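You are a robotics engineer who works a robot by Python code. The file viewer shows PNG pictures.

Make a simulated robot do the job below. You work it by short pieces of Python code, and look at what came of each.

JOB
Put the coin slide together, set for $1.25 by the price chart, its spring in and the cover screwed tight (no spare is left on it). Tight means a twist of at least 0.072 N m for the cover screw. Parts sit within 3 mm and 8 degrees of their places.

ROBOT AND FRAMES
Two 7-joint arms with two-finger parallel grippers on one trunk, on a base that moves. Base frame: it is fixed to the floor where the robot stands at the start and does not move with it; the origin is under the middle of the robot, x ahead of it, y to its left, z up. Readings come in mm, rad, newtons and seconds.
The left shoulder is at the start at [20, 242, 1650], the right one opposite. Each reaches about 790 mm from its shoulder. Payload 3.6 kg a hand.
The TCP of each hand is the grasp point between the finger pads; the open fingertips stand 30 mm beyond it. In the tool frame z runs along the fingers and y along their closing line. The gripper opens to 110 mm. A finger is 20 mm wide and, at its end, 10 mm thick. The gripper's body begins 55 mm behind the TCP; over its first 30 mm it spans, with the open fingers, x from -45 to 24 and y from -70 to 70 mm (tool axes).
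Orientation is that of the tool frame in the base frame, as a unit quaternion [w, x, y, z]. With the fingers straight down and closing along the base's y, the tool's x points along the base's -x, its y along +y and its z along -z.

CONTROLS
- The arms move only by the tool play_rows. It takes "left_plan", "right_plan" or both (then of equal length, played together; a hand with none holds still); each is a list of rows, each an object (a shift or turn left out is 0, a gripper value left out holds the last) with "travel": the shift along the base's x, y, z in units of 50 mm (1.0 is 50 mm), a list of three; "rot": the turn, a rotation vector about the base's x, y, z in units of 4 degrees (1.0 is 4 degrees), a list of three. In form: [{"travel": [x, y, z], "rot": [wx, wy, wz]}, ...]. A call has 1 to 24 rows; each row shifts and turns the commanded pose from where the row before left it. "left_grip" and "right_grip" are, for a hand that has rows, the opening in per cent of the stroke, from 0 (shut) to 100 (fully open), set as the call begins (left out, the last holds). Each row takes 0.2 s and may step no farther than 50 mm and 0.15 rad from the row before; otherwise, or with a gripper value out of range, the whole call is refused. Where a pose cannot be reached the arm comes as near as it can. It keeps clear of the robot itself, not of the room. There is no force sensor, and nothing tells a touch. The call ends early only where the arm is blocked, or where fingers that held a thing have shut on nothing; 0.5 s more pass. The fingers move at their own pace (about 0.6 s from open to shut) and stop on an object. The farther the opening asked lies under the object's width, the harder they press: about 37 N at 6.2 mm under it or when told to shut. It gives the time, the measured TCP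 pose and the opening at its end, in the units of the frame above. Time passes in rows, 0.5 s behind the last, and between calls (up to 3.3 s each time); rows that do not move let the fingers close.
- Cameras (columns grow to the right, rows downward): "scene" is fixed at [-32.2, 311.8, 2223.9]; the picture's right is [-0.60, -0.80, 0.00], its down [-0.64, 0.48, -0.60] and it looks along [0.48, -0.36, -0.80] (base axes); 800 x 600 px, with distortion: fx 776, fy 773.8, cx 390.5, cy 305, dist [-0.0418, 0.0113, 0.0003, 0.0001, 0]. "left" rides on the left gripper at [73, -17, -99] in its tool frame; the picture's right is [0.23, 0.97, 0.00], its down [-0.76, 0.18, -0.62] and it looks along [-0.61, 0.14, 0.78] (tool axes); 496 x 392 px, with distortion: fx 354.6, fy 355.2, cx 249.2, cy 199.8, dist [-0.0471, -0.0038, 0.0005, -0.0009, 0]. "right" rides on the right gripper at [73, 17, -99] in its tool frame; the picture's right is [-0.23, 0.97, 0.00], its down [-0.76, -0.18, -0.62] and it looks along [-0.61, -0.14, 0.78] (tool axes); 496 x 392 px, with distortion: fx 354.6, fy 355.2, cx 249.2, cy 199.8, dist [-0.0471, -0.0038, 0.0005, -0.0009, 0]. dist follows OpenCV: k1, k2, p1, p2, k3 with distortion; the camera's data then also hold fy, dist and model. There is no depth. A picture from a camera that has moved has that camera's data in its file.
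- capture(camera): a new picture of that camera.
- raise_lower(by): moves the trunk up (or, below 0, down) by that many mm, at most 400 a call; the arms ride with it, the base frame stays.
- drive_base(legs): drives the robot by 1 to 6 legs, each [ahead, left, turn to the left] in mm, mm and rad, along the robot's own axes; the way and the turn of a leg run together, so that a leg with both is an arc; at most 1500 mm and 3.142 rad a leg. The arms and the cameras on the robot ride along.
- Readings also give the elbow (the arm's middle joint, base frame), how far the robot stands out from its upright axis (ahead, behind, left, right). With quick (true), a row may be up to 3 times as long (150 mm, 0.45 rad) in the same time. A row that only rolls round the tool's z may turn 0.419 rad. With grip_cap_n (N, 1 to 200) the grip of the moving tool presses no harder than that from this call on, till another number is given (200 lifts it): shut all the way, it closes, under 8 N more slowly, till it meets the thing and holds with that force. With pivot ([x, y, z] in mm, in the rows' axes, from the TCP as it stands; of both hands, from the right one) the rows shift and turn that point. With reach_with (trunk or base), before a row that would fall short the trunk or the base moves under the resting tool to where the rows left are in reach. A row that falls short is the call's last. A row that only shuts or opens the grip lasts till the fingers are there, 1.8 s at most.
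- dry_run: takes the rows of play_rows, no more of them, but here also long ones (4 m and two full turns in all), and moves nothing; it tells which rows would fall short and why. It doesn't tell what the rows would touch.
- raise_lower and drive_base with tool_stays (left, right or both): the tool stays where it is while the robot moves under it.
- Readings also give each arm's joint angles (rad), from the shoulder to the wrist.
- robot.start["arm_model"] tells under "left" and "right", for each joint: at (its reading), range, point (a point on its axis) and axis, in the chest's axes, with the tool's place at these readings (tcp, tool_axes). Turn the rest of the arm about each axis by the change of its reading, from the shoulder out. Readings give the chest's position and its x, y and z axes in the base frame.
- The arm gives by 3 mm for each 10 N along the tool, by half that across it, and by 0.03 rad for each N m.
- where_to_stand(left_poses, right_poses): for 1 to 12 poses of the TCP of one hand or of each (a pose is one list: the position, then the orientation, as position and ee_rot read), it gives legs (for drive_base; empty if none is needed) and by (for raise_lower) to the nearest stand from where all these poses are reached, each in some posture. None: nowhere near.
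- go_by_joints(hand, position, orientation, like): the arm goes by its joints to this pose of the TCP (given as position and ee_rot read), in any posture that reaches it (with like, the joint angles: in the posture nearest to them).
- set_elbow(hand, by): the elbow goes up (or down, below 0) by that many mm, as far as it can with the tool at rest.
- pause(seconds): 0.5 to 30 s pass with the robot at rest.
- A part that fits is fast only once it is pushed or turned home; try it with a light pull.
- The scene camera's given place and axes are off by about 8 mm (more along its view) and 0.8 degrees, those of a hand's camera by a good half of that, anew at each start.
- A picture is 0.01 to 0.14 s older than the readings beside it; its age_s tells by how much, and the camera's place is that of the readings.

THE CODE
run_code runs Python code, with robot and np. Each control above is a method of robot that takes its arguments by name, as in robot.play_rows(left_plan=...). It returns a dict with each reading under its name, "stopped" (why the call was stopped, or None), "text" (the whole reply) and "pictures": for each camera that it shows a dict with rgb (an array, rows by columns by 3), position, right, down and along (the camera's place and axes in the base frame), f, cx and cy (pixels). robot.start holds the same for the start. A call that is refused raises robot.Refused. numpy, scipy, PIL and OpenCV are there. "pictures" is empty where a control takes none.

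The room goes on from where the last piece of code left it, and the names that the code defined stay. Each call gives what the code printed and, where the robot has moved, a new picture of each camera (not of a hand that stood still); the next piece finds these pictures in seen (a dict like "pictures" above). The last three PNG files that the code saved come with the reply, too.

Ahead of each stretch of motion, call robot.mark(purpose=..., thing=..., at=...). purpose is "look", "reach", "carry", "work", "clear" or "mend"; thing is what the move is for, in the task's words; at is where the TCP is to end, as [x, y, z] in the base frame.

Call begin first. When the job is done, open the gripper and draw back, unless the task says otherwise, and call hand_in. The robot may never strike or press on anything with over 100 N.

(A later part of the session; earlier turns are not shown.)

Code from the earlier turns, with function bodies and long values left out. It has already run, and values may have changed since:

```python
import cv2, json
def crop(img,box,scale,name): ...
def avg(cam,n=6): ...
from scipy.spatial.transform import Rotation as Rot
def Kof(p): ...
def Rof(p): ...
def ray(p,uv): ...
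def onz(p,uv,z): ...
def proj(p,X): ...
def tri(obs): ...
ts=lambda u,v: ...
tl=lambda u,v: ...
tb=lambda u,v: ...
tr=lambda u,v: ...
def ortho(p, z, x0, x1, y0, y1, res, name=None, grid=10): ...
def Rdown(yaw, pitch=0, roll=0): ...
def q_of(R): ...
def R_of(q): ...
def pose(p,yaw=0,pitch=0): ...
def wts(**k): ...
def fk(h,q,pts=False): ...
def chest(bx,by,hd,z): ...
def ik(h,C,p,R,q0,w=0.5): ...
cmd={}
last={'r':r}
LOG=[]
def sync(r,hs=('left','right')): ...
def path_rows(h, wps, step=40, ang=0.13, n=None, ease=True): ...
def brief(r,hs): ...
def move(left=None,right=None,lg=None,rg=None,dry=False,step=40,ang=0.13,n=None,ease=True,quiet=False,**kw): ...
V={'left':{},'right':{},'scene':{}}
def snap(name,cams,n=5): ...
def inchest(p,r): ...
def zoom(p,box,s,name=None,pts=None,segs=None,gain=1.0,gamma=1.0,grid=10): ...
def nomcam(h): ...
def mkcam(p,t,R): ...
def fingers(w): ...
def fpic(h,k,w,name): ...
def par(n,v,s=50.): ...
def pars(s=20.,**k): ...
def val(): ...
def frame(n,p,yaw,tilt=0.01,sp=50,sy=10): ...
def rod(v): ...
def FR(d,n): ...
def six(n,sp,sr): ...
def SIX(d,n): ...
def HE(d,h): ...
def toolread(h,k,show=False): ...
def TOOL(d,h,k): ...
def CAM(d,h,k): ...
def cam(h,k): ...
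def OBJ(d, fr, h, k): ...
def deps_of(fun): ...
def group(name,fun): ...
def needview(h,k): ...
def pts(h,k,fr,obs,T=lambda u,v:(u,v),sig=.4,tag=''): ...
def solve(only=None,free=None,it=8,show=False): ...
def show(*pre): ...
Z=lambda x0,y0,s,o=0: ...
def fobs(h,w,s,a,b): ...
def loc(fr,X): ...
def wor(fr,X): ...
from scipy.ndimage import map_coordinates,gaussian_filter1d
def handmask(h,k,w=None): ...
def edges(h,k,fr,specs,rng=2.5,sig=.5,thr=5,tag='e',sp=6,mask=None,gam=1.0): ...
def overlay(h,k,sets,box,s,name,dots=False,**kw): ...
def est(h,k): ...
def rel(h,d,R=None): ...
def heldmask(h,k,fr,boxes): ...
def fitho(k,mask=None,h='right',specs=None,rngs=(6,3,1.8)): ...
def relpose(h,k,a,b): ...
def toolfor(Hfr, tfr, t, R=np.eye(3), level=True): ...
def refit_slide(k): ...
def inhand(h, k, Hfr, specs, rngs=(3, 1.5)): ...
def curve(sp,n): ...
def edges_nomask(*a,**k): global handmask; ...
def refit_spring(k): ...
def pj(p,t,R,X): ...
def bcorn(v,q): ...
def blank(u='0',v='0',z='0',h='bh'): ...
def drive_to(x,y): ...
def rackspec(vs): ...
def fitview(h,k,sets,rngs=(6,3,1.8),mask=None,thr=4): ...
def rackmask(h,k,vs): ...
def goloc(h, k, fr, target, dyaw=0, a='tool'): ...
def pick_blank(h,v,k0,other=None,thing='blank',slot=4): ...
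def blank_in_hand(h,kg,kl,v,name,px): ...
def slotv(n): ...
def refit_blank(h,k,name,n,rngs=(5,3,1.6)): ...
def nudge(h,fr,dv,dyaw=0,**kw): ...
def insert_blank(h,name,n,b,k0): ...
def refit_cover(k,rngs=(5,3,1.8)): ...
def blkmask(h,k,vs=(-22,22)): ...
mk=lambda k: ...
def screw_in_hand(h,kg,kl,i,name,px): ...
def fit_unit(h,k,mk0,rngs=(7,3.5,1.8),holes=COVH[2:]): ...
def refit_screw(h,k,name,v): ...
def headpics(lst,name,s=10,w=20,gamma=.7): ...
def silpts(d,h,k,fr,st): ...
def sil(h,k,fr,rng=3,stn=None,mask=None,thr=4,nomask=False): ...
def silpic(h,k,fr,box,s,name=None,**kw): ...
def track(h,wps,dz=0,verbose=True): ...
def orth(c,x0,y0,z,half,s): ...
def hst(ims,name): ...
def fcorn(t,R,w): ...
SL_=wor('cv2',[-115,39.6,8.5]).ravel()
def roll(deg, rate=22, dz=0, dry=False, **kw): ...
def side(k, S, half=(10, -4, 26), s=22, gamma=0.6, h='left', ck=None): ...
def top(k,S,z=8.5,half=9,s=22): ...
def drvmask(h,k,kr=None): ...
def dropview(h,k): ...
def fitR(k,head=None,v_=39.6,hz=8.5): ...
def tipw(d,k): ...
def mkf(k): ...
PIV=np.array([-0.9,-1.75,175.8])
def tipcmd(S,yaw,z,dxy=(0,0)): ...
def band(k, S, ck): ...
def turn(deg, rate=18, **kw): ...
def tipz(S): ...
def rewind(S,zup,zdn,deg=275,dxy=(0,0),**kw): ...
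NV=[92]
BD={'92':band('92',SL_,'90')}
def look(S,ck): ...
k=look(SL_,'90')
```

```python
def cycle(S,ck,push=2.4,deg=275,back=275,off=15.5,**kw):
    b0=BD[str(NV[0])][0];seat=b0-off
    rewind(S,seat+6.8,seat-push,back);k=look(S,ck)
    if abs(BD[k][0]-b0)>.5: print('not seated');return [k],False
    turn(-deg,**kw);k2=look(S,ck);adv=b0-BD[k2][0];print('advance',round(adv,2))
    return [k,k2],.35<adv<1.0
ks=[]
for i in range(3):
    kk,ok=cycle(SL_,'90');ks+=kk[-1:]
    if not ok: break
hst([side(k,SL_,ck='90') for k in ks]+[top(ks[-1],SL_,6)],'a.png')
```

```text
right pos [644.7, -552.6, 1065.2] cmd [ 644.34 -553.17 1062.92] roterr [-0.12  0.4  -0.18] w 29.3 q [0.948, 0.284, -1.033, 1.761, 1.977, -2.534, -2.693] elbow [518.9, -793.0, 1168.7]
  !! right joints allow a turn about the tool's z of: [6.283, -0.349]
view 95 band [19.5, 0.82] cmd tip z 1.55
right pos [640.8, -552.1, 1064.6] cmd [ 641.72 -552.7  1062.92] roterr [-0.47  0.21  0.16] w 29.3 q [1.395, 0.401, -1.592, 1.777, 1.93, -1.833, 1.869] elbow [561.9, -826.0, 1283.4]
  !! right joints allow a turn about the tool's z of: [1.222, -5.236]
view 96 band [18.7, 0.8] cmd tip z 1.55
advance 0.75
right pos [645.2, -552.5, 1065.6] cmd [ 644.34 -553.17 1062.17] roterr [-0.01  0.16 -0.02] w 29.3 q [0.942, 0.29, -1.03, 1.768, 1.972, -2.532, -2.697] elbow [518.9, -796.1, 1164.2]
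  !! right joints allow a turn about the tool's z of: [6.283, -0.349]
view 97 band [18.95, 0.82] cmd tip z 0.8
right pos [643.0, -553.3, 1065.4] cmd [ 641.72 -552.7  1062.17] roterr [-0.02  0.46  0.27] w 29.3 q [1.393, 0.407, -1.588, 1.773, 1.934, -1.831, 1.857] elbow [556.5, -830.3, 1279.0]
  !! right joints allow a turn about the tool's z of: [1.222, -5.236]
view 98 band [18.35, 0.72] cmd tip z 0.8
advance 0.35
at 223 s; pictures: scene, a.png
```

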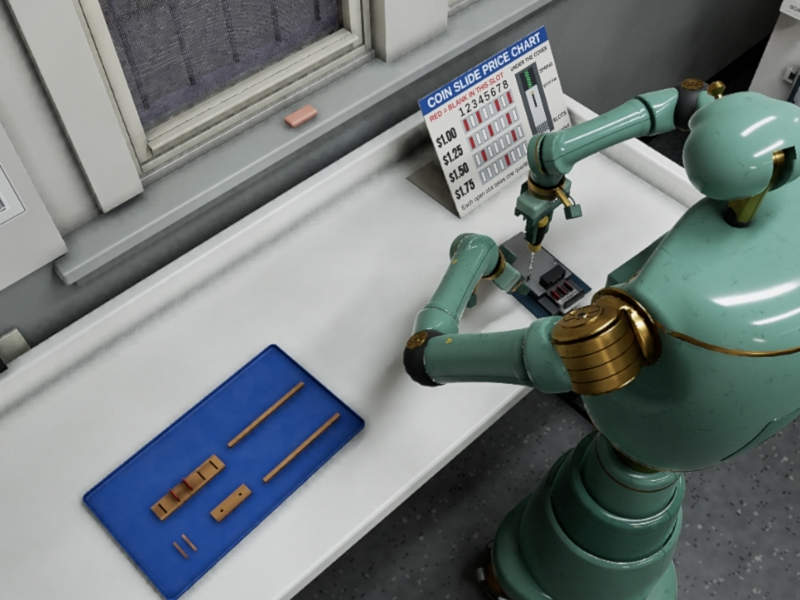

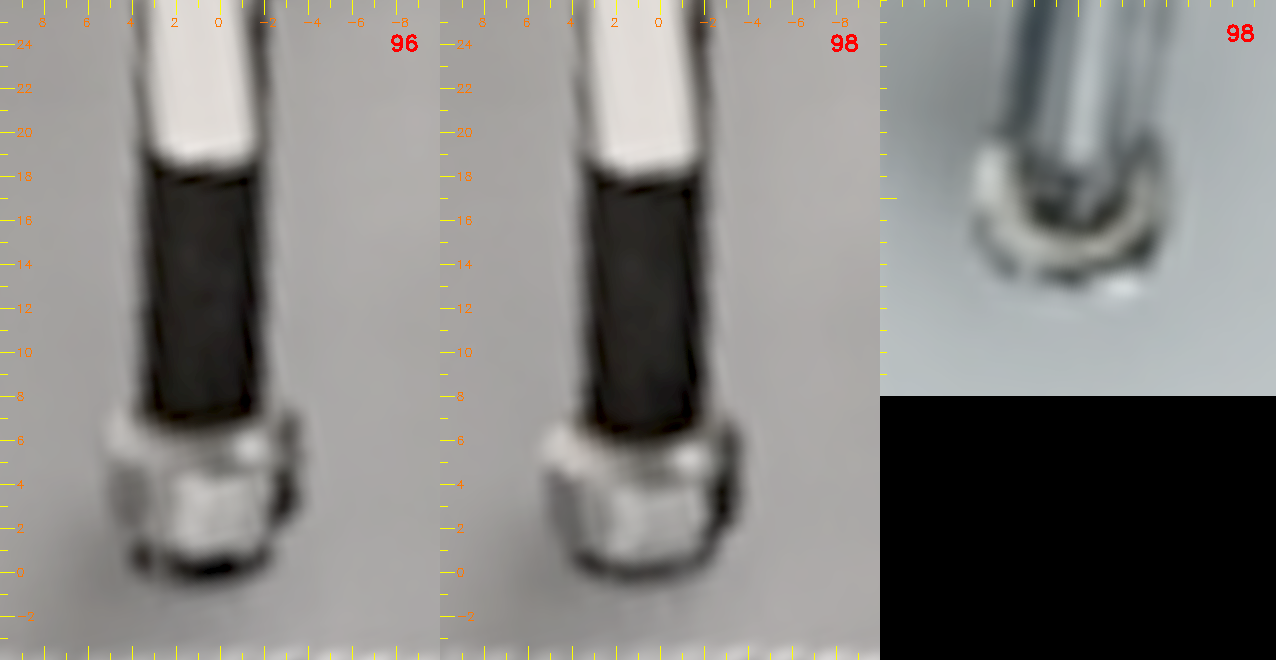

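```python
def cycle(S,ck,push=2.4,deg=275,back=275,off=15.5,**kw):
    b0=BD[str(NV[0])][0];seat=b0-off
    rewind(S,seat+6.8,seat-push,back);k=look(S,ck)
    if abs(BD[k][0]-b0)>.5: print('not seated');return [k],False
    turn(-deg,**kw);k2=look(S,ck);adv=BD[k][0]-BD[k2][0];print('advance',round(adv,2))
    return [k,k2],.25<adv<1.0
ks=[]
for i in range(2):
    kk,ok=cycle(SL_,'90');ks+=kk[-1:]
    if not ok: break
hst([side(k,SL_,ck='90') for k in ks]+[top(ks[-1],SL_,6)],'a.png')
```

```text
right pos [645.5, -553.7, 1067.8] cmd [ 644.34 -553.17 1061.82] roterr [-0.31 -0.19 -0.02] w 29.3 q [0.934, 0.281, -1.014, 1.768, 1.979, -2.566, -2.681] elbow [518.7, -795.6, 1165.3]
  !! right joints allow a turn about the tool's z of: [6.283, -0.349]
view 99 band [21.75, 3.1] cmd tip z 0.45
not seated
at 227 s; pictures: scene, right, a.png
```

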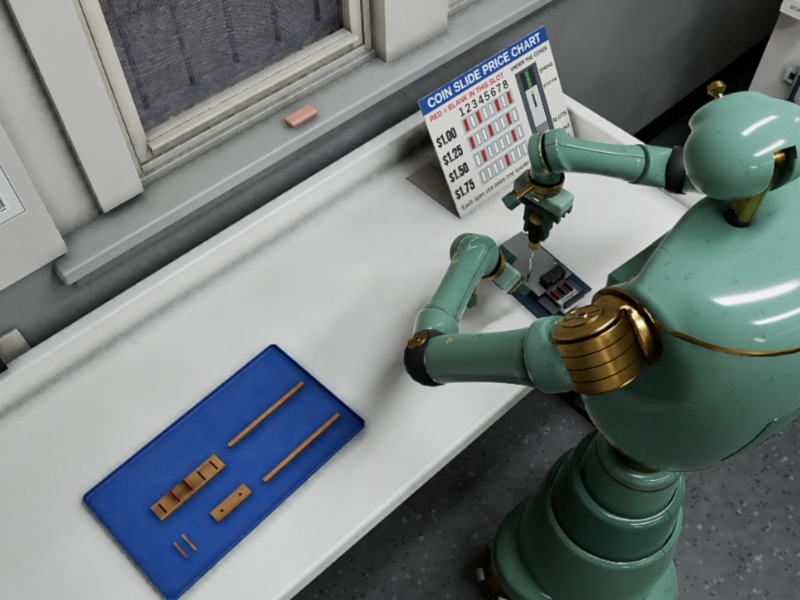

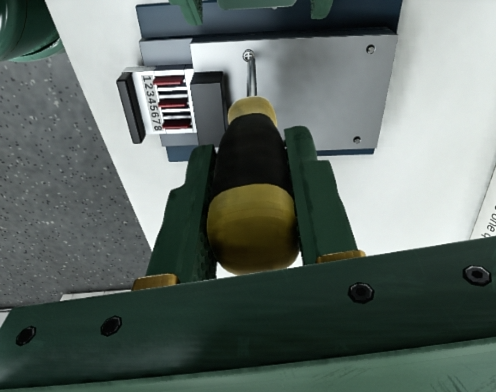

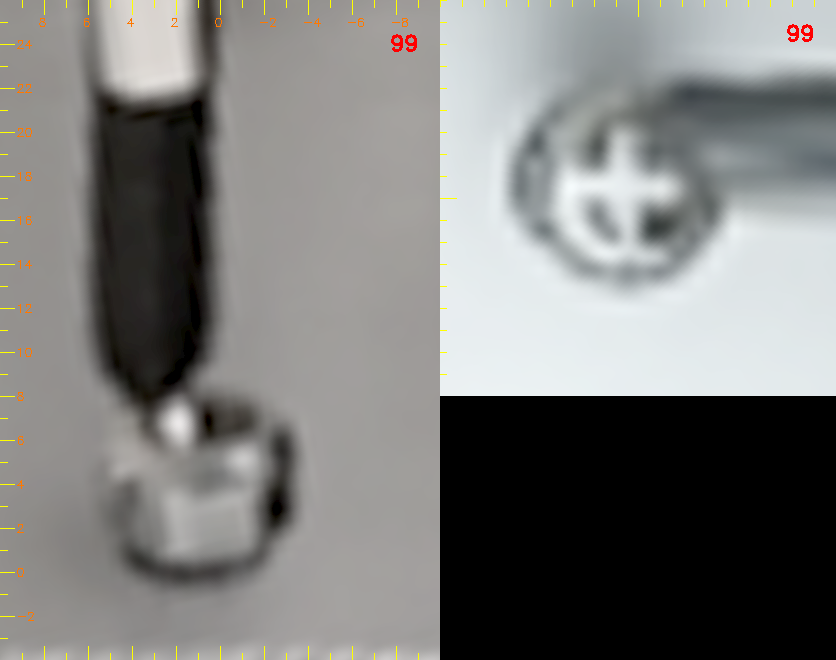

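```python
robot.mark(purpose='mend',thing='screwdriver tip on the left cover screw',at=[float(x) for x in cmd['right'][0]])
r=move(right=rel('right',[0,0,9.5-tipz(SL_)]),step=5)
k=look(SL_,'90')
hst([side('99',SL_,ck='90'),side(k,SL_,ck='90'),top(k,SL_,6.5)],'a.png')
hst([zoom(V['right'][j],(220,40,285,130),7,gamma=.8) for j in('90','97','99',k)],'b.png')
def handshift(k,k0='90'):
    out=[]
    for box in((222,92,280,122),(205,178,302,274)):
        def yl(j):
            a=V['right'][j]['rgb'].astype(float)[box[1]:box[3],box[0]:box[2]];m=np.clip(((a[...,0]-a[...,2])/(a[...,0]+20)-.15)/.15,0,1)
            Y,X=np.mgrid[box[1]:box[3],box[0]:box[2]];return np.array([(m*X).sum(),(m*Y).sum()])/m.sum()
        out.append(yl(k)-yl(k0))
    return np.round(out,2).ravel()
for j in range(89,NV[0]+1): print(j,handshift(str(j)))
```

```text
right pos [645.5, -552.4, 1071.4] cmd [ 644.34 -553.17 1070.87] roterr [-0.18  0.15 -0.27] w 29.3 q [0.949, 0.286, -1.025, 1.773, 2.0, -2.562, -2.669] elbow [517.8, -793.9, 1170.5]
  !! right joints allow a turn about the tool's z of: [6.283, -0.524]
view 100 band [24.7, 1.62] cmd tip z 9.5
89 [-1.86 -0.48 -0.43 -0.33]
90 [0. 0. 0. 0.]
91 [-0.42  0.15  0.04 -0.04]
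92 [-2.91 -0.74 -0.32  0.33]
93 [-0.54  0.27 -0.   -0.14]
94 [-2.9  -0.5  -0.4   0.26]
95 [-0.32  0.35 -0.08 -0.24]
96 [-2.9  -0.39 -0.47  0.27]
97 [-0.25  0.38 -0.2  -0.23]
98 [-2.7  -0.34 -0.54  0.27]
99 [-0.41  0.48 -0.12 -0.24]
100 [-0.23  0.46 -0.19 -0.21]
at 228 s; pictures: scene, right, a.png, b.png
```

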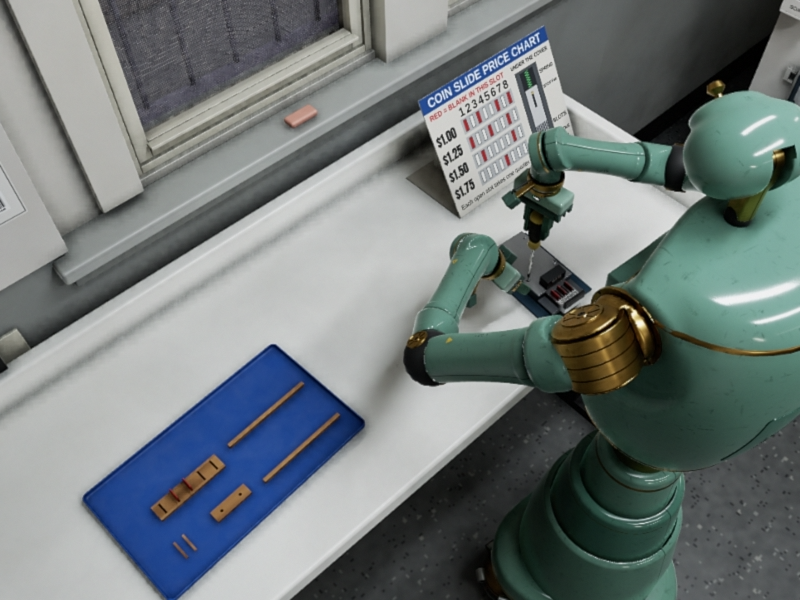

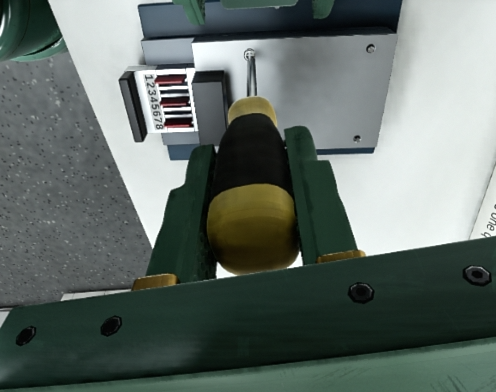

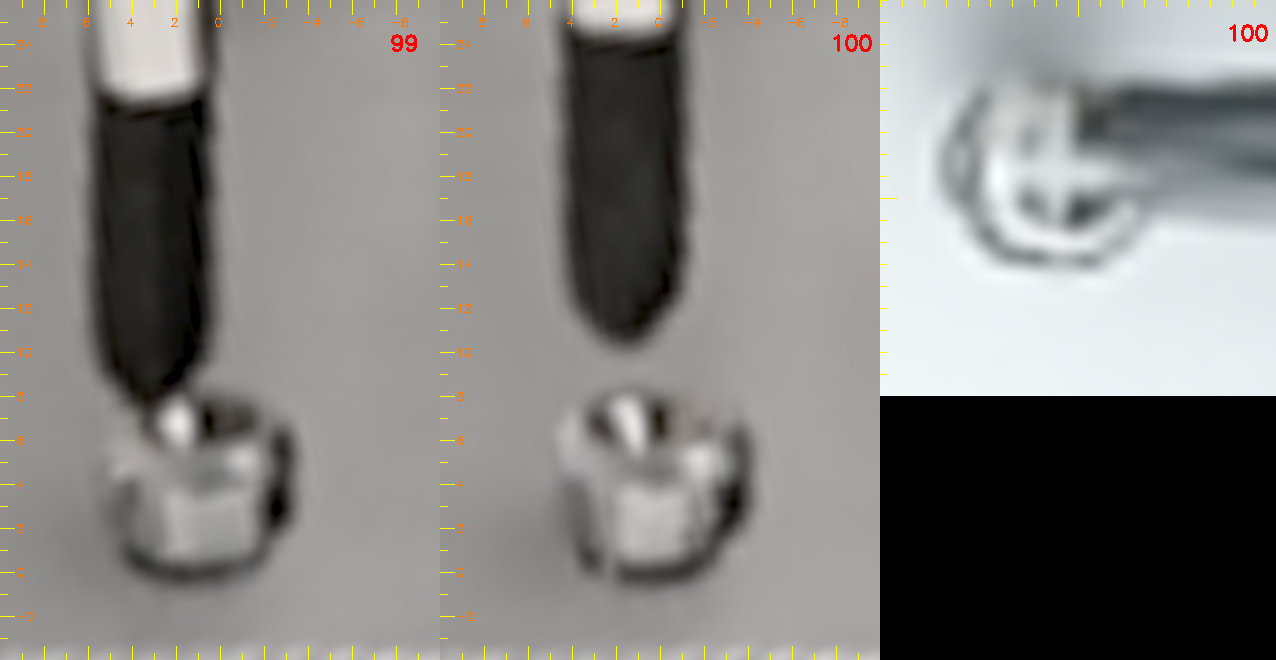

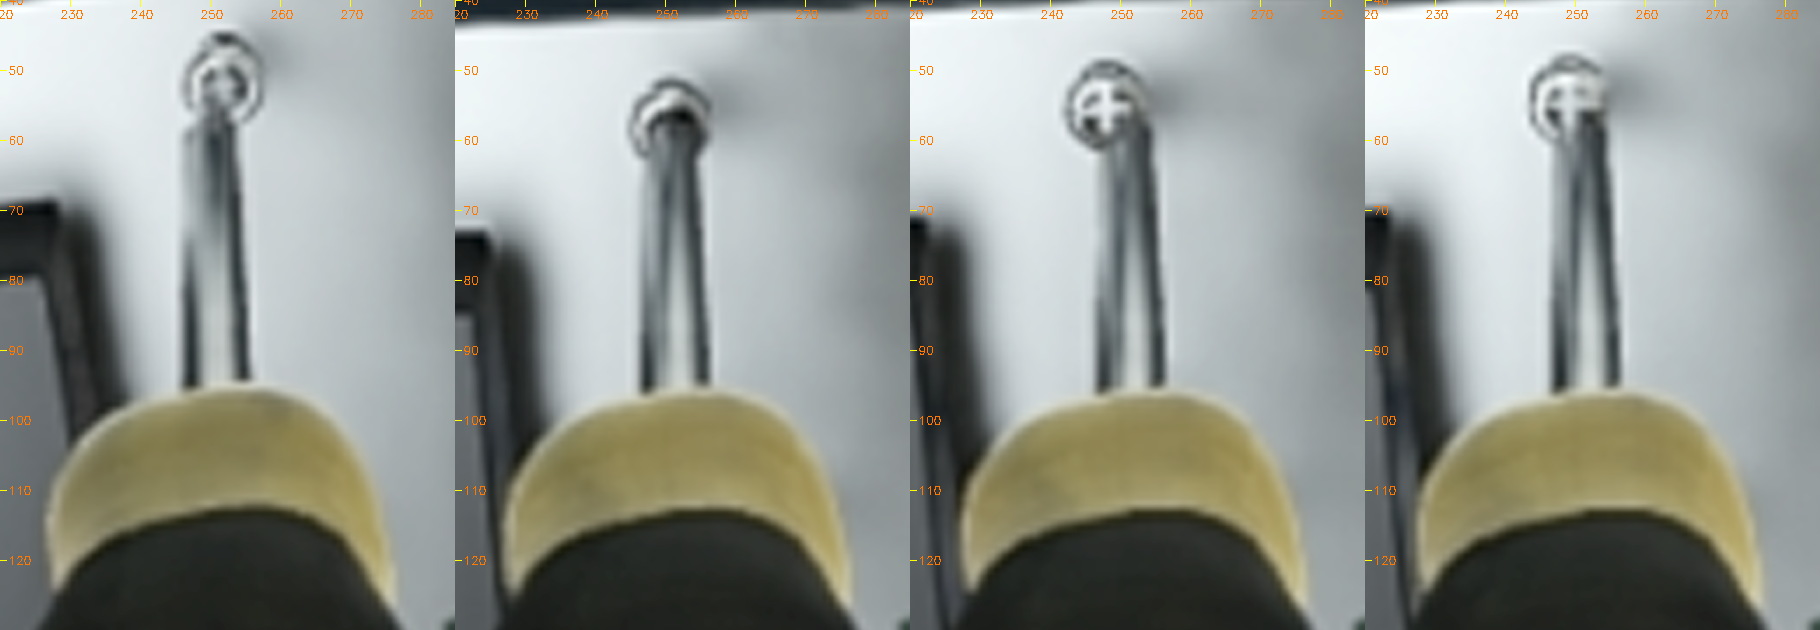

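```python
PIV=np.array([-1.7,-1.3,175.7])
robot.mark(purpose='work',thing='left cover screw',at=[float(x) for x in cmd['right'][0]+[-1,1,-9]])
def setin(S,ck,dxy,b0,push=2.4,off=15.5,**kw):
    z=b0-off-push;dz=z-tipz(S)
    move(right=[(cmd['right'][0]+[dxy[0],dxy[1],-1],None),(cmd['right'][0]+[dxy[0],dxy[1],dz],None)],step=3,**kw)
    k=look(S,ck);return k,abs(BD[k][0]-b0)<.5
k,ok=setin(SL_,'90',(-1.1,.9),18.35);ks=[k]
if ok:
    turn(-275);ks.append(look(SL_,'90'))
hst([side(k,SL_,ck='90') for k in ks]+[top(ks[-1],SL_,6)],'a.png')
```

```text
right pos [644.6, -551.8, 1064.4] cmd [ 643.24 -552.27 1061.72] roterr [-0.1   0.23 -0.27] w 29.3 q [0.93, 0.278, -1.018, 1.765, 1.974, -2.557, -2.684] elbow [511.9, -794.7, 1164.1]
  !! right joints allow a turn about the tool's z of: [6.283, -0.349]
view 101 band [18.65, 0.82] cmd tip z 0.45
right pos [641.6, -552.3, 1064.7] cmd [ 640.44 -553.03 1061.72] roterr [-0.47  0.32 -0.19] w 29.3 q [1.391, 0.401, -1.592, 1.775, 1.93, -1.834, 1.873] elbow [561.2, -826.2, 1278.6]
  !! right joints allow a turn about the tool's z of: [1.222, -5.236]
view 102 band [17.7, 0.5] cmd tip z 0.45
at 233 s; pictures: scene, right, a.png
```

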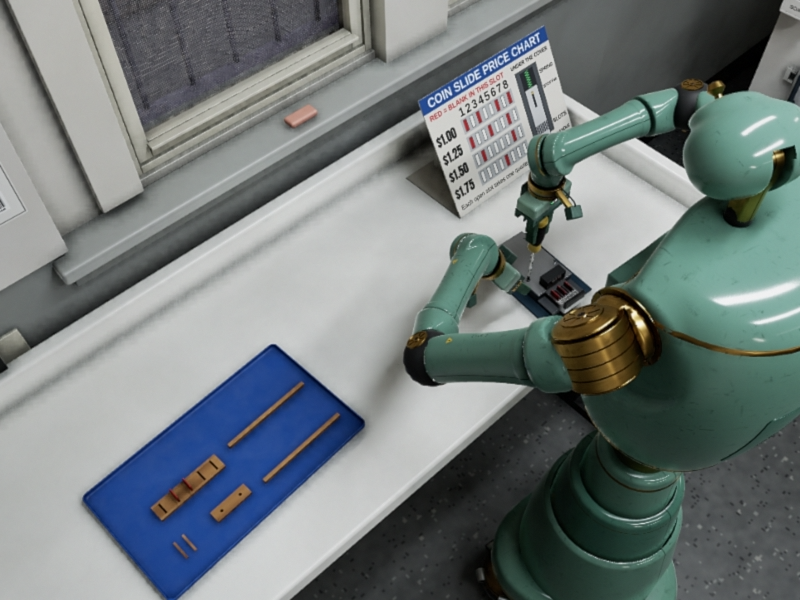

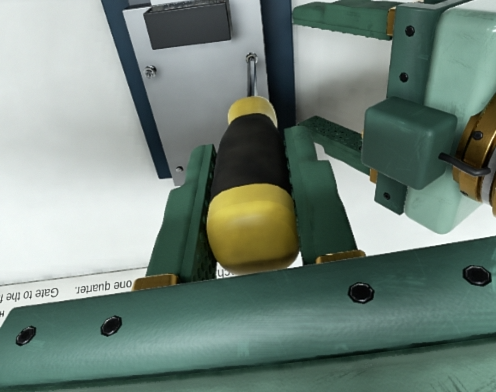

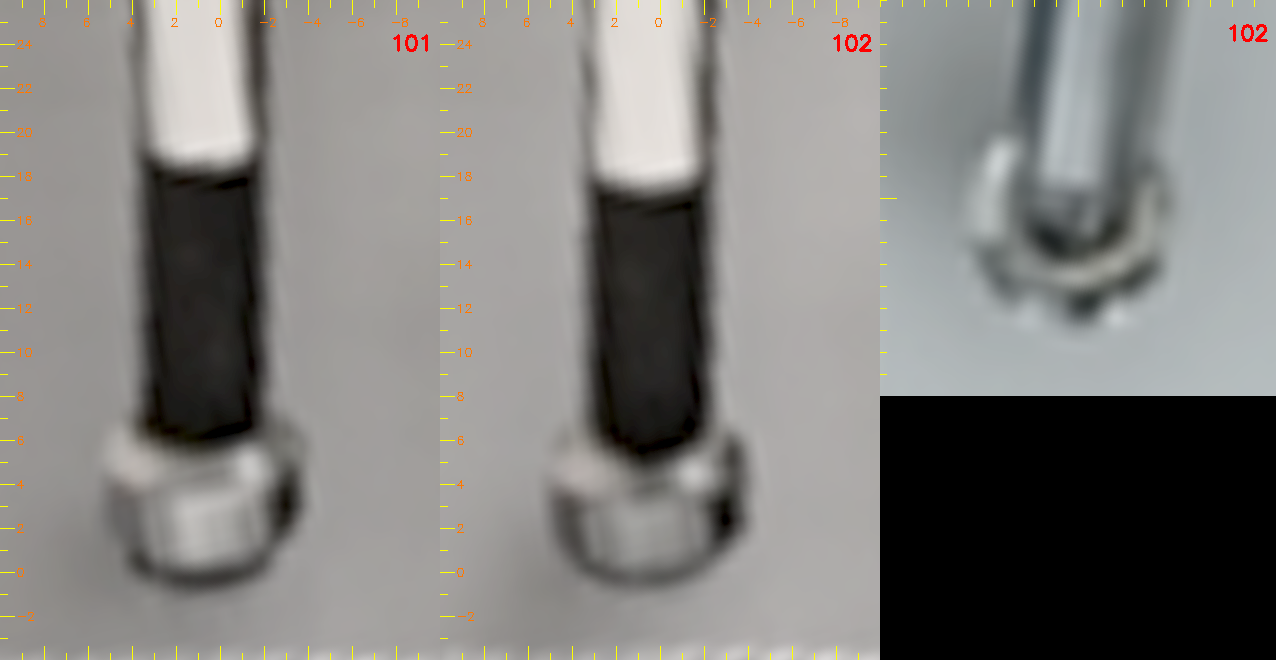

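```python
def windup(S,zup,deg=275,dxy=(0,0),**kw):
    p,R=cmd['right'];pv=R.apply(PIV);z0=tipz(S);n=int(np.ceil(abs(deg)/22));w=np.r_[.5,np.ones(n-1),.5]
    rows=[{'travel':[0,0,float((zup-z0)/100)]}]*2+[{'travel':[dxy[0]/50,dxy[1]/50,0]}]+[{'rot':[0,0,float(deg*a/w.sum()/4)]} for a in w]
    r=robot.play_rows(right_plan=rows,pivot=[float(x) for x in pv],**kw);last['r']=r
    R2=Rot.from_euler('z',deg,degrees=True)*R;cmd['right']=(p+pv-R2.apply(PIV)+[dxy[0],dxy[1],zup-z0],R2);brief(r,['right'])
    if r['stopped'] or 'short' in r['text'] or 'out of reach' in r['text']: raise RuntimeError('rewind fell short')
def collar(k):
    a=V['right'][k]['rgb'].astype(float);y=(a[...,0]-a[...,2])/(a[...,0]+a[...,2]+20)
    def e(pr,o):
        f=np.interp(np.arange(0,len(pr)-1,.05),np.arange(len(pr)),pr);g=np.abs(gaussian_filter1d(f,16,order=1));return o+g.argmax()*.05
    return np.array([(e(y[112:120,221:232].mean(0),221)+e(y[116:121,272:282].mean(0),272))/2,e(y[90:102,248:260].mean(1),90),e(a[107:119,250:260,0].mean(1),107),e(a[178:192,250:270,0].mean(1),178)])
def tipoff(k,S):
    import io,contextlib
    with contextlib.redirect_stdout(io.StringIO()): fitR(k)
    dc=collar(k)-collar('90');d=val();t,R=TOOL(d,'right',k)
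    # pivoting of the handle in the pads: collar shift (px) -> tip shift (mm)
    tp=np.array([d['tp_x']-1.05*(dc[1]+dc[2])/2,d['tp_y']+.6*dc[0],d['tp_z']])
    return t+R@tp-(S-[0,0,8.5])
windup(SL_,17.7-15.5+6.8);k=look(SL_,'90')
for j in('90','91','93','95','97','99','100','101','102',k): print(j,collar(j),tipoff(j,SL_),BD.get(j))
hst([side(k,SL_,ck='90')]+[zoom(V['right'][j],(220,40,285,130),7,gamma=.8) for j in('101',k)],'a.png')
```

```text
right pos [643.7, -553.2, 1068.8] cmd [ 643.24 -552.27 1070.27] roterr [-0.18  0.15 -0.02] w 29.3 q [0.956, 0.29, -1.037, 1.773, 1.991, -2.541, -2.681] elbow [519.9, -796.6, 1169.2]
  !! right joints allow a turn about the tool's z of: [6.283, -0.524]
view 103 band [24.15, 0.37] cmd tip z 9.0
90 [250.88  96.25 112.35 183.65] [-1.42 -0.96 14.63] None
91 [250.88  96.35 112.35 183.65] [ 0.26 -0.2   5.29] None
93 [250.5   96.45 112.5  183.6 ] [-0.16 -0.22  4.4 ] (np.float64(20.0), np.float64(0.87))
95 [250.65  96.65 112.55 183.5 ] [-0.27  0.04  3.9 ] (np.float64(19.5), np.float64(0.82))
97 [250.65  96.75 112.6  183.5 ] [-0.43  0.12  3.43] (np.float64(18.95), np.float64(0.82))
99 [250.85  96.75 112.7  183.5 ] [ 1.65 -1.11  5.52] (np.float64(21.75), np.float64(3.1))
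100 [251.   96.8 112.7 183.5] [ 0.96 -0.59  9.06] (np.float64(24.7), np.float64(1.62))
101 [250.8   96.8  112.7  183.45] [-0.44  0.13  3.14] (np.float64(18.65), np.float64(0.82))
102 [253.05  96.15 112.8  183.35] [-1.19  0.68  2.98] (np.float64(17.7), np.float64(0.5))
103 [250.98  97.05 112.8  183.4 ] [-0.41  0.11  8.26] (np.float64(24.15), np.float64(0.37))
at 237 s; pictures: scene, right, a.png
```

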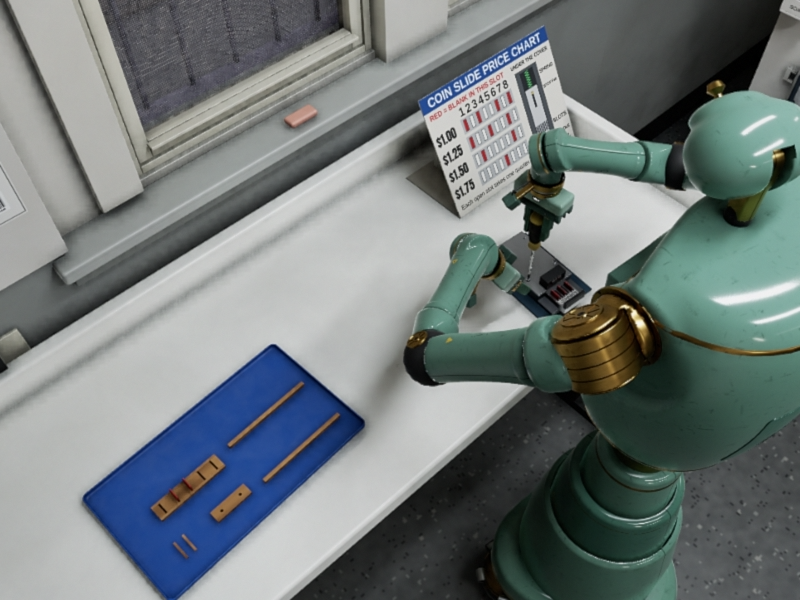

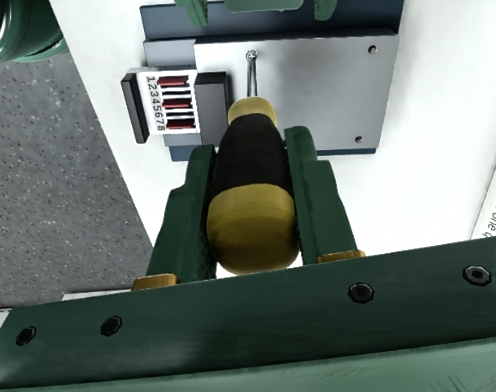

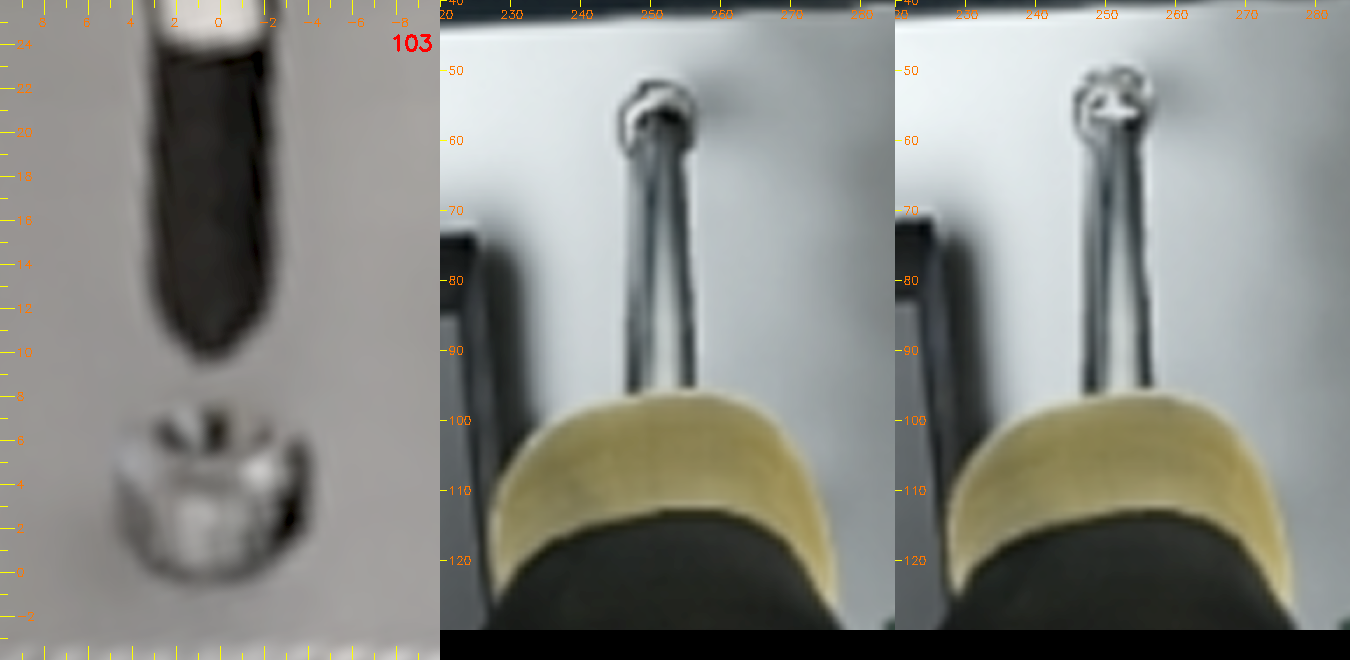

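```python
k,ok=setin(SL_,'90',(0,0),17.8);ks=[k]
if ok:
    turn(-275);ks.append(look(SL_,'90'))
hst([side(k,SL_,ck='90') for k in ks]+[top(ks[-1],SL_,5)],'a.png');print(collar(ks[-1]))
```

```text
right pos [644.0, -550.8, 1064.8] cmd [ 643.24 -552.27 1061.17] roterr [-0.26  0.22 -0.18] w 29.3 q [0.929, 0.274, -1.014, 1.763, 1.979, -2.569, -2.677] elbow [517.7, -794.4, 1163.9]
  !! right joints allow a turn about the tool's z of: [6.283, -0.349]
view 104 band [18.35, 0.92] cmd tip z -0.1
[251.23  96.95 112.7  183.45]
at 238 s; pictures: scene, right, a.png
```

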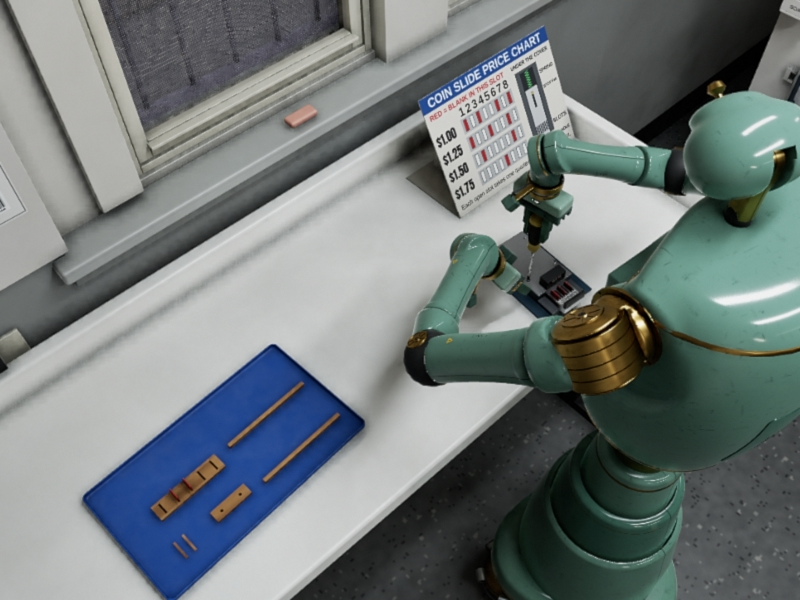

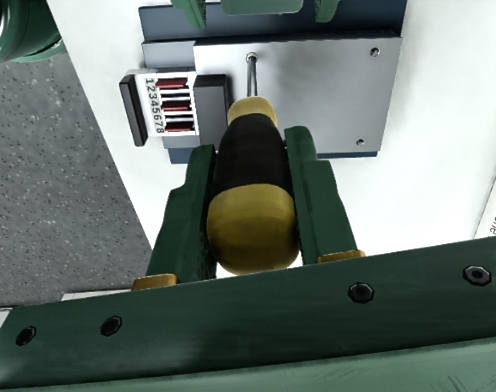

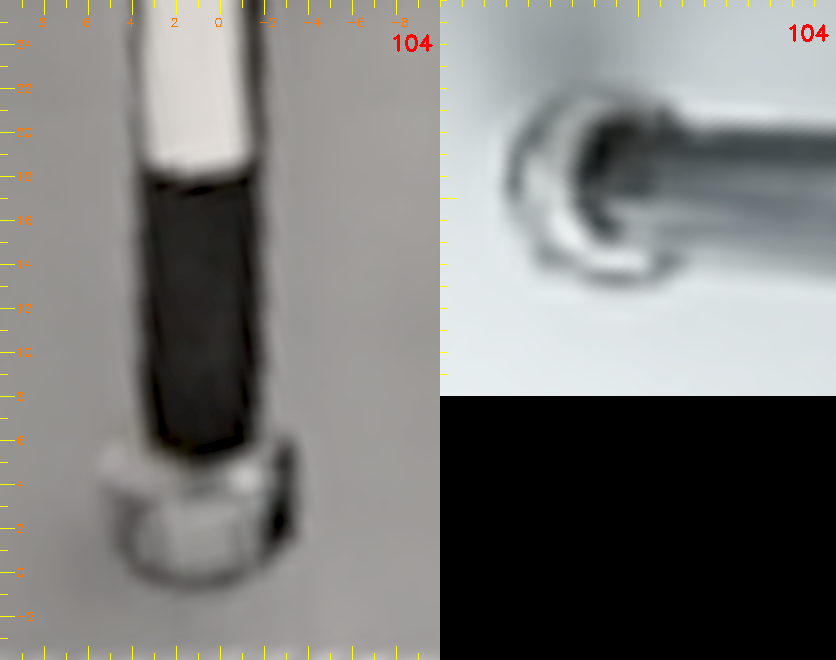

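```python
ks=['104']
turn(-140);ks.append(look(SL_,'90'))
if BD[ks[-1]][0]<17.75:
    turn(-135);ks.append(look(SL_,'90'))
hst([side(k,SL_,ck='90') for k in ks]+[top(ks[-1],SL_,5)],'a.png');print(collar(ks[-1]))
```

```text
right pos [644.0, -556.4, 1063.9] cmd [ 642.72 -556.26 1061.17] roterr [ 0.39 -0.26 -0.13] w 29.3 q [1.168, 0.396, -1.316, 1.785, 1.913, -2.128, -0.407] elbow [539.7, -827.1, 1220.4]
  !! right joints allow a turn about the tool's z of: [4.014, -2.793]
view 105 band [17.6, 0.37] cmd tip z -0.1
right pos [640.9, -553.0, 1063.6] cmd [ 640.44 -553.03 1061.17] roterr [-0.33 -0.24 -0.3 ] w 29.3 q [1.381, 0.405, -1.581, 1.787, 1.918, -1.845, 1.888] elbow [560.5, -828.3, 1274.4]
  !! right joints allow a turn about the tool's z of: [1.222, -5.236]
view 106 band [16.95, 0.6] cmd tip z -0.1
[253.1   95.5  112.9  183.25]
at 242 s; pictures: scene, right, a.png
```

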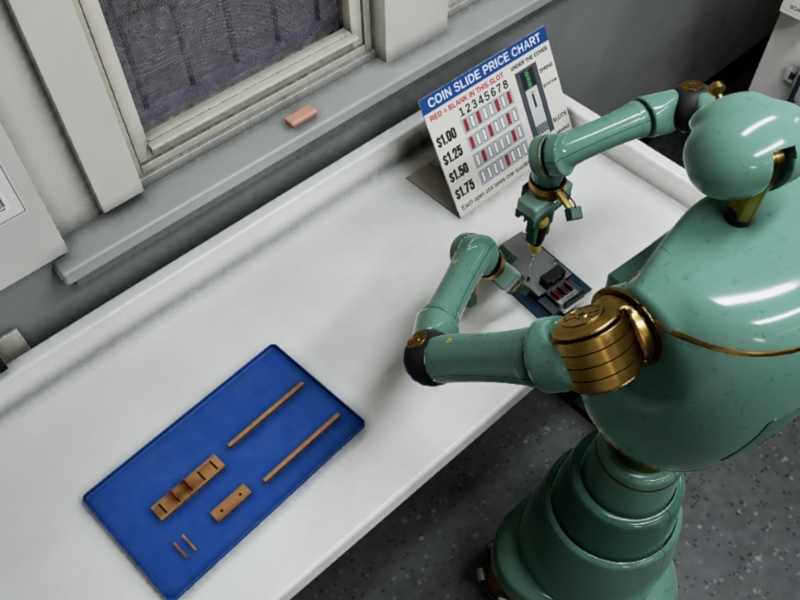

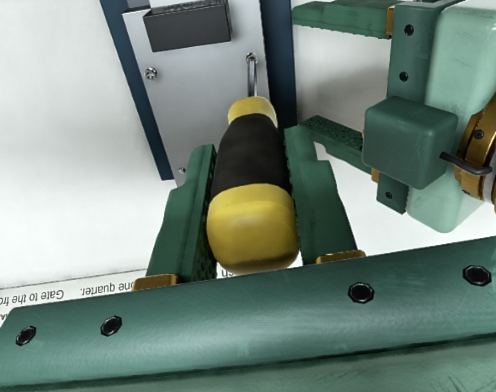

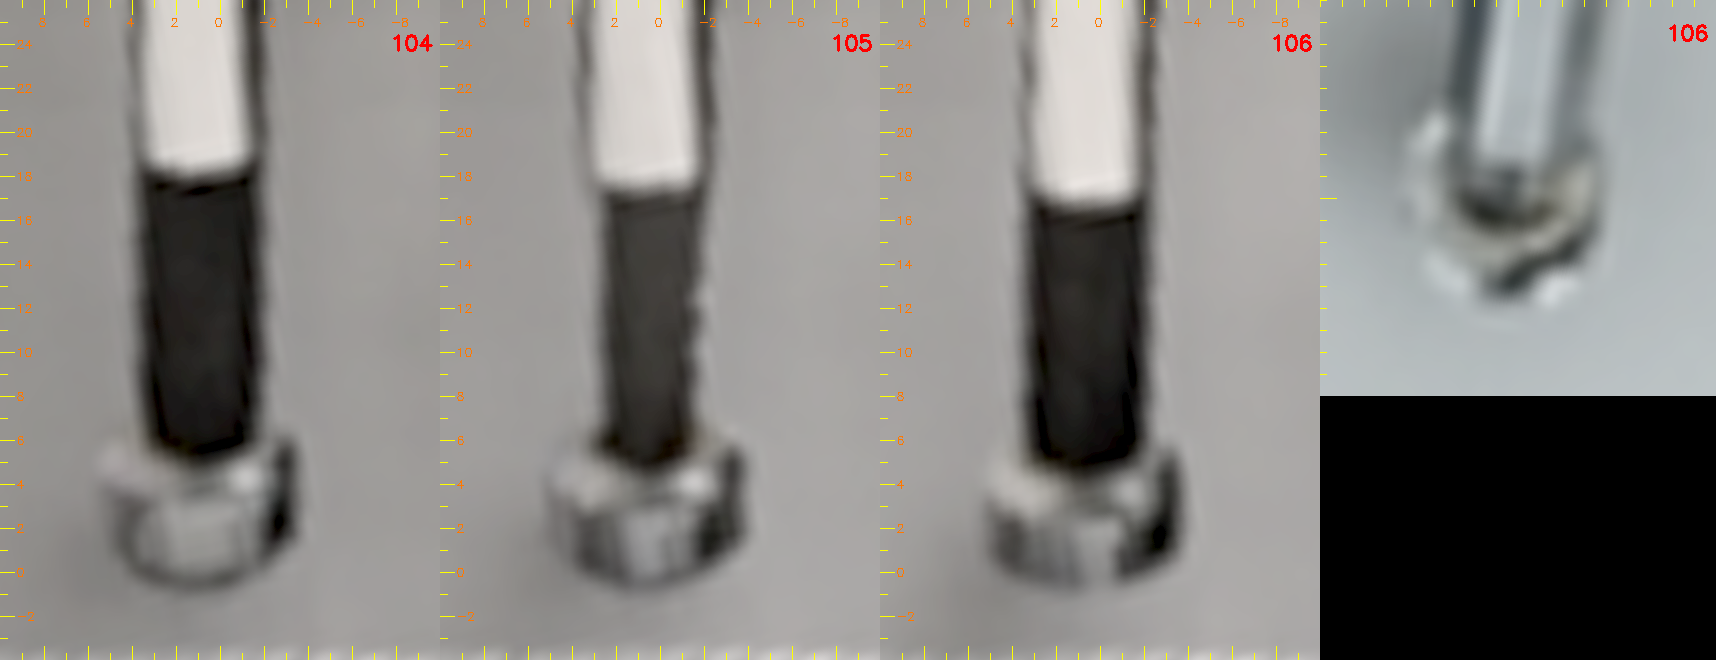

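```python
windup(SL_,17.0-15.5+7.0,dxy=(-.2,-.2));k=look(SL_,'90');print(collar(k),tipoff(k,SL_))
hst([side(k,SL_,ck='90'),np.vstack([top('103',SL_,5.5),top(k,SL_,5)]),zoom(V['right'][k],(220,40,285,130),7,gamma=.8)],'a.png')
```

```text
right pos [644.7, -551.7, 1069.8] cmd [ 643.04 -552.47 1069.77] roterr [-0.16 -0.01 -0.18] w 29.3 q [0.983, 0.302, -1.07, 1.775, 1.979, -2.491, -2.695] elbow [525.0, -799.0, 1174.9]
  !! right joints allow a turn about the tool's z of: [6.283, -0.524]
view 107 band [23.65, 1.17] cmd tip z 8.5
[251.03  97.25 112.95 183.3 ] [0.15 0.12 7.81]
at 246 s; pictures: scene, right, a.png
```

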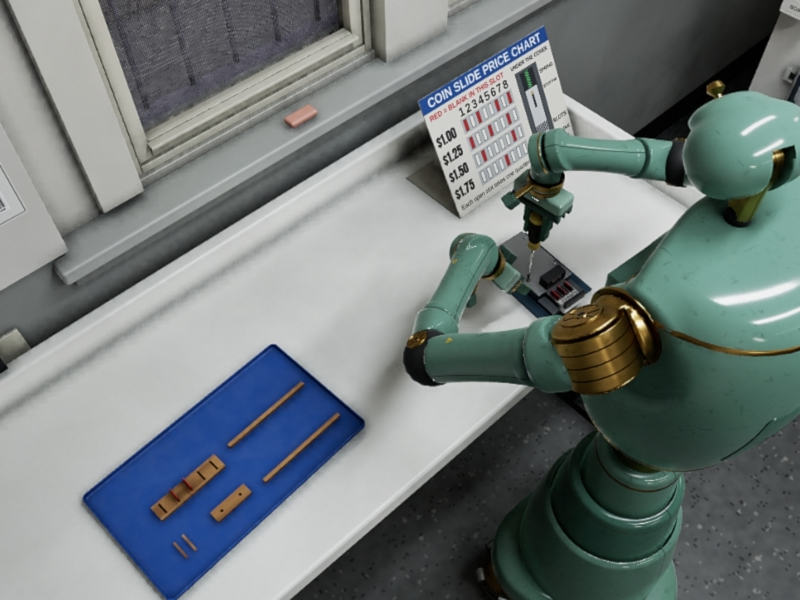

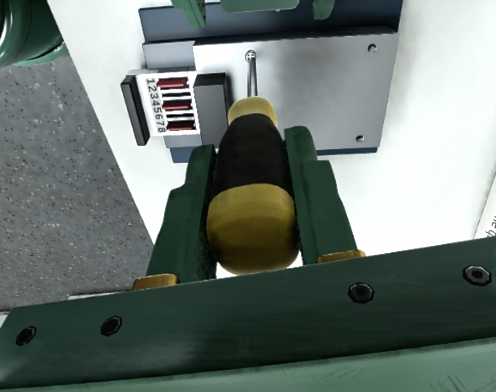

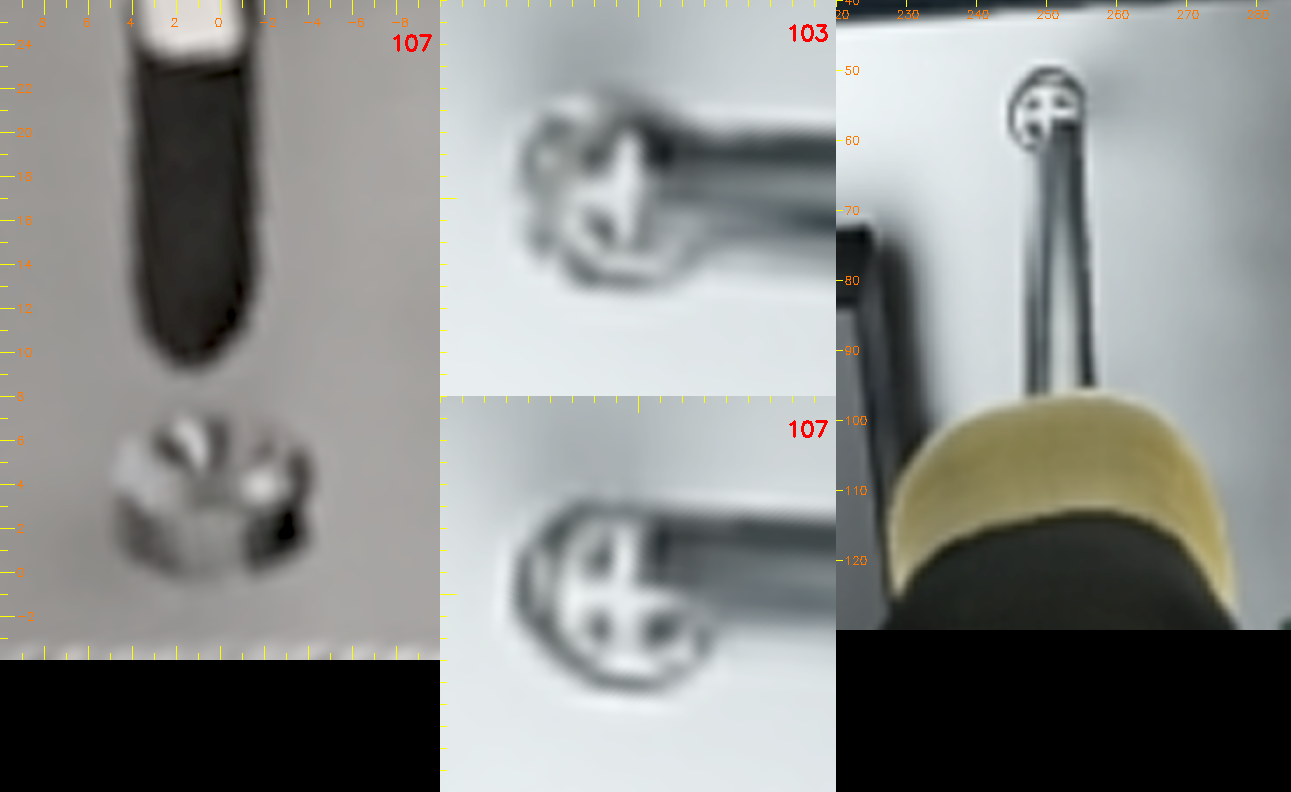

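```python
PIV=np.array([-1.9,-1.2,175.6])
k,ok=setin(SL_,'90',(-.6,0),17.2,push=4.3);ks=[k]
if ok:
    r=turn(-95,rate=14);ks.append(look(SL_,'90'))
def report(ks,S,ck):
    hst([side(k,S,ck=ck,half=(8,-4,22)) for k in ks],'a.png')
    hst([zoom(V['right'][k],(195,40,310,280),3.6,gamma=.7) for k in ks],'b.png')
report(ks,SL_,'90')
```

```text
right pos [642.5, -551.1, 1061.5] cmd [ 642.44 -552.47 1058.57] roterr [-0.24 -0.1  -0.34] w 29.3 q [0.962, 0.297, -1.065, 1.768, 1.95, -2.482, -2.71] elbow [518.8, -799.8, 1170.0]
  !! right joints allow a turn about the tool's z of: [6.283, -0.349]
view 108 band [17.0, 0.82] cmd tip z -2.6
right pos [646.5, -556.1, 1063.8] cmd [ 643.58 -555.58 1058.57] roterr [ 0.47 -0.21 -0.19] w 29.3 q [1.108, 0.379, -1.248, 1.775, 1.906, -2.199, -1.178] elbow [537.4, -822.1, 1209.6]
  !! right joints allow a turn about the tool's z of: [4.363, -2.094]
view 109 band [17.15, 0.72] cmd tip z -2.6
at 249 s; pictures: scene, right, a.png, b.png
```

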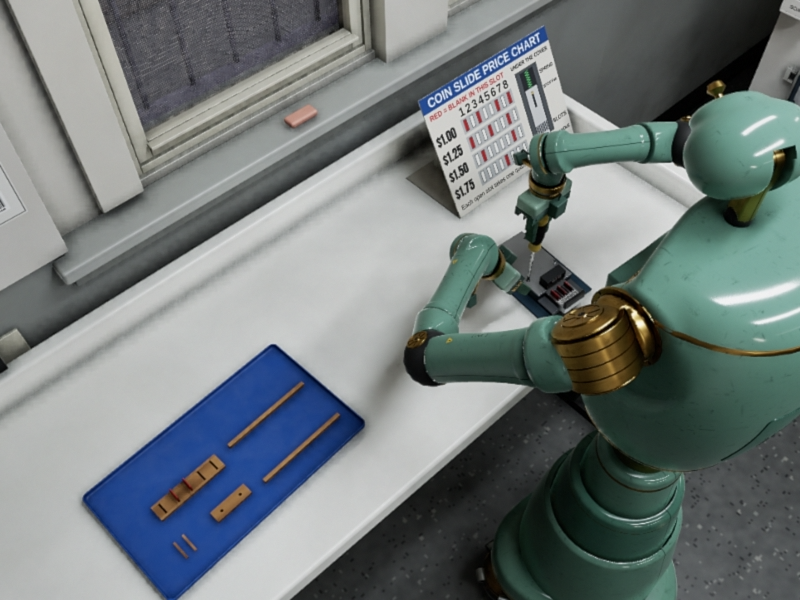

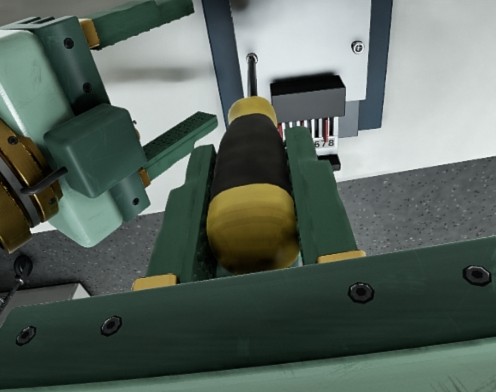

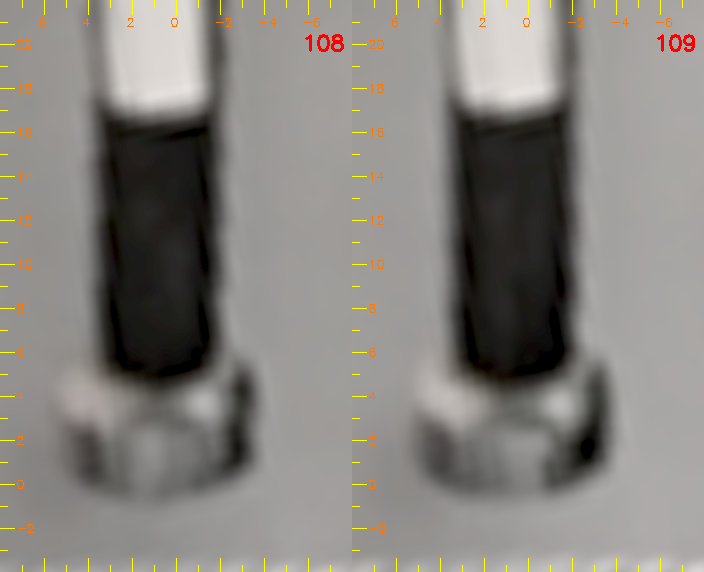

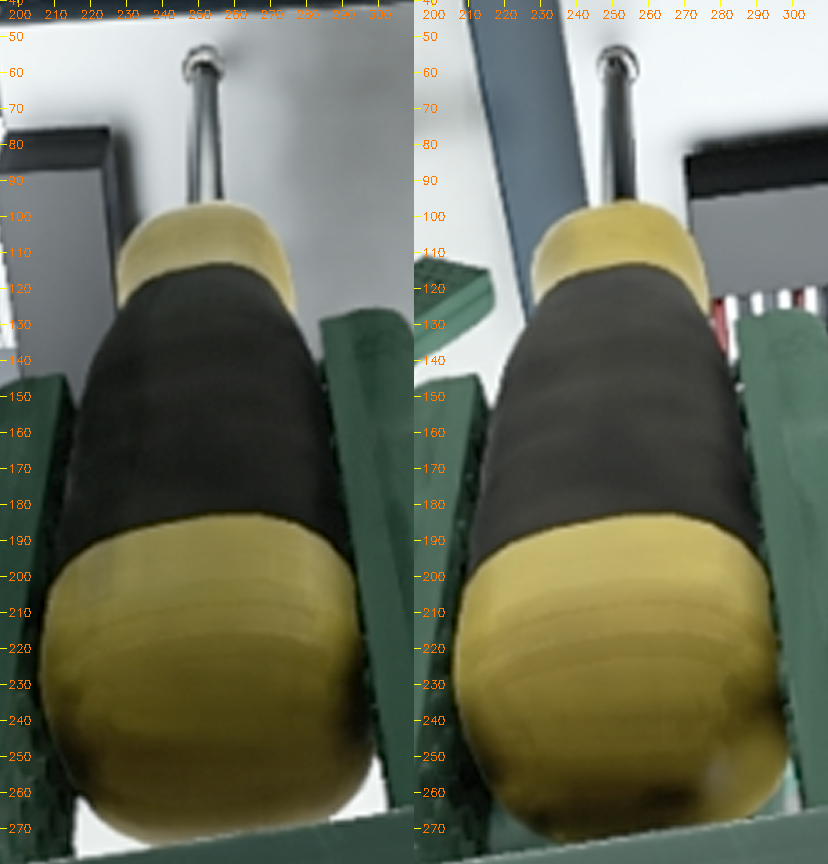

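```python
r=turn(-45,rate=12);ks.append(look(SL_,'90'));report(ks,SL_,'90')
```

```text
right pos [642.7, -556.7, 1062.7] cmd [ 642.27 -556.69 1058.57] roterr [ 0.02 -0.62 -0.35] w 29.3 q [1.183, 0.398, -1.342, 1.789, 1.902, -2.1, -0.408] elbow [544.7, -827.3, 1227.7]
  !! right joints allow a turn about the tool's z of: [3.665, -2.793]
view 110 band [16.85, 0.7] cmd tip z -2.6
at 251 s; pictures: scene, right, a.png, b.png
```

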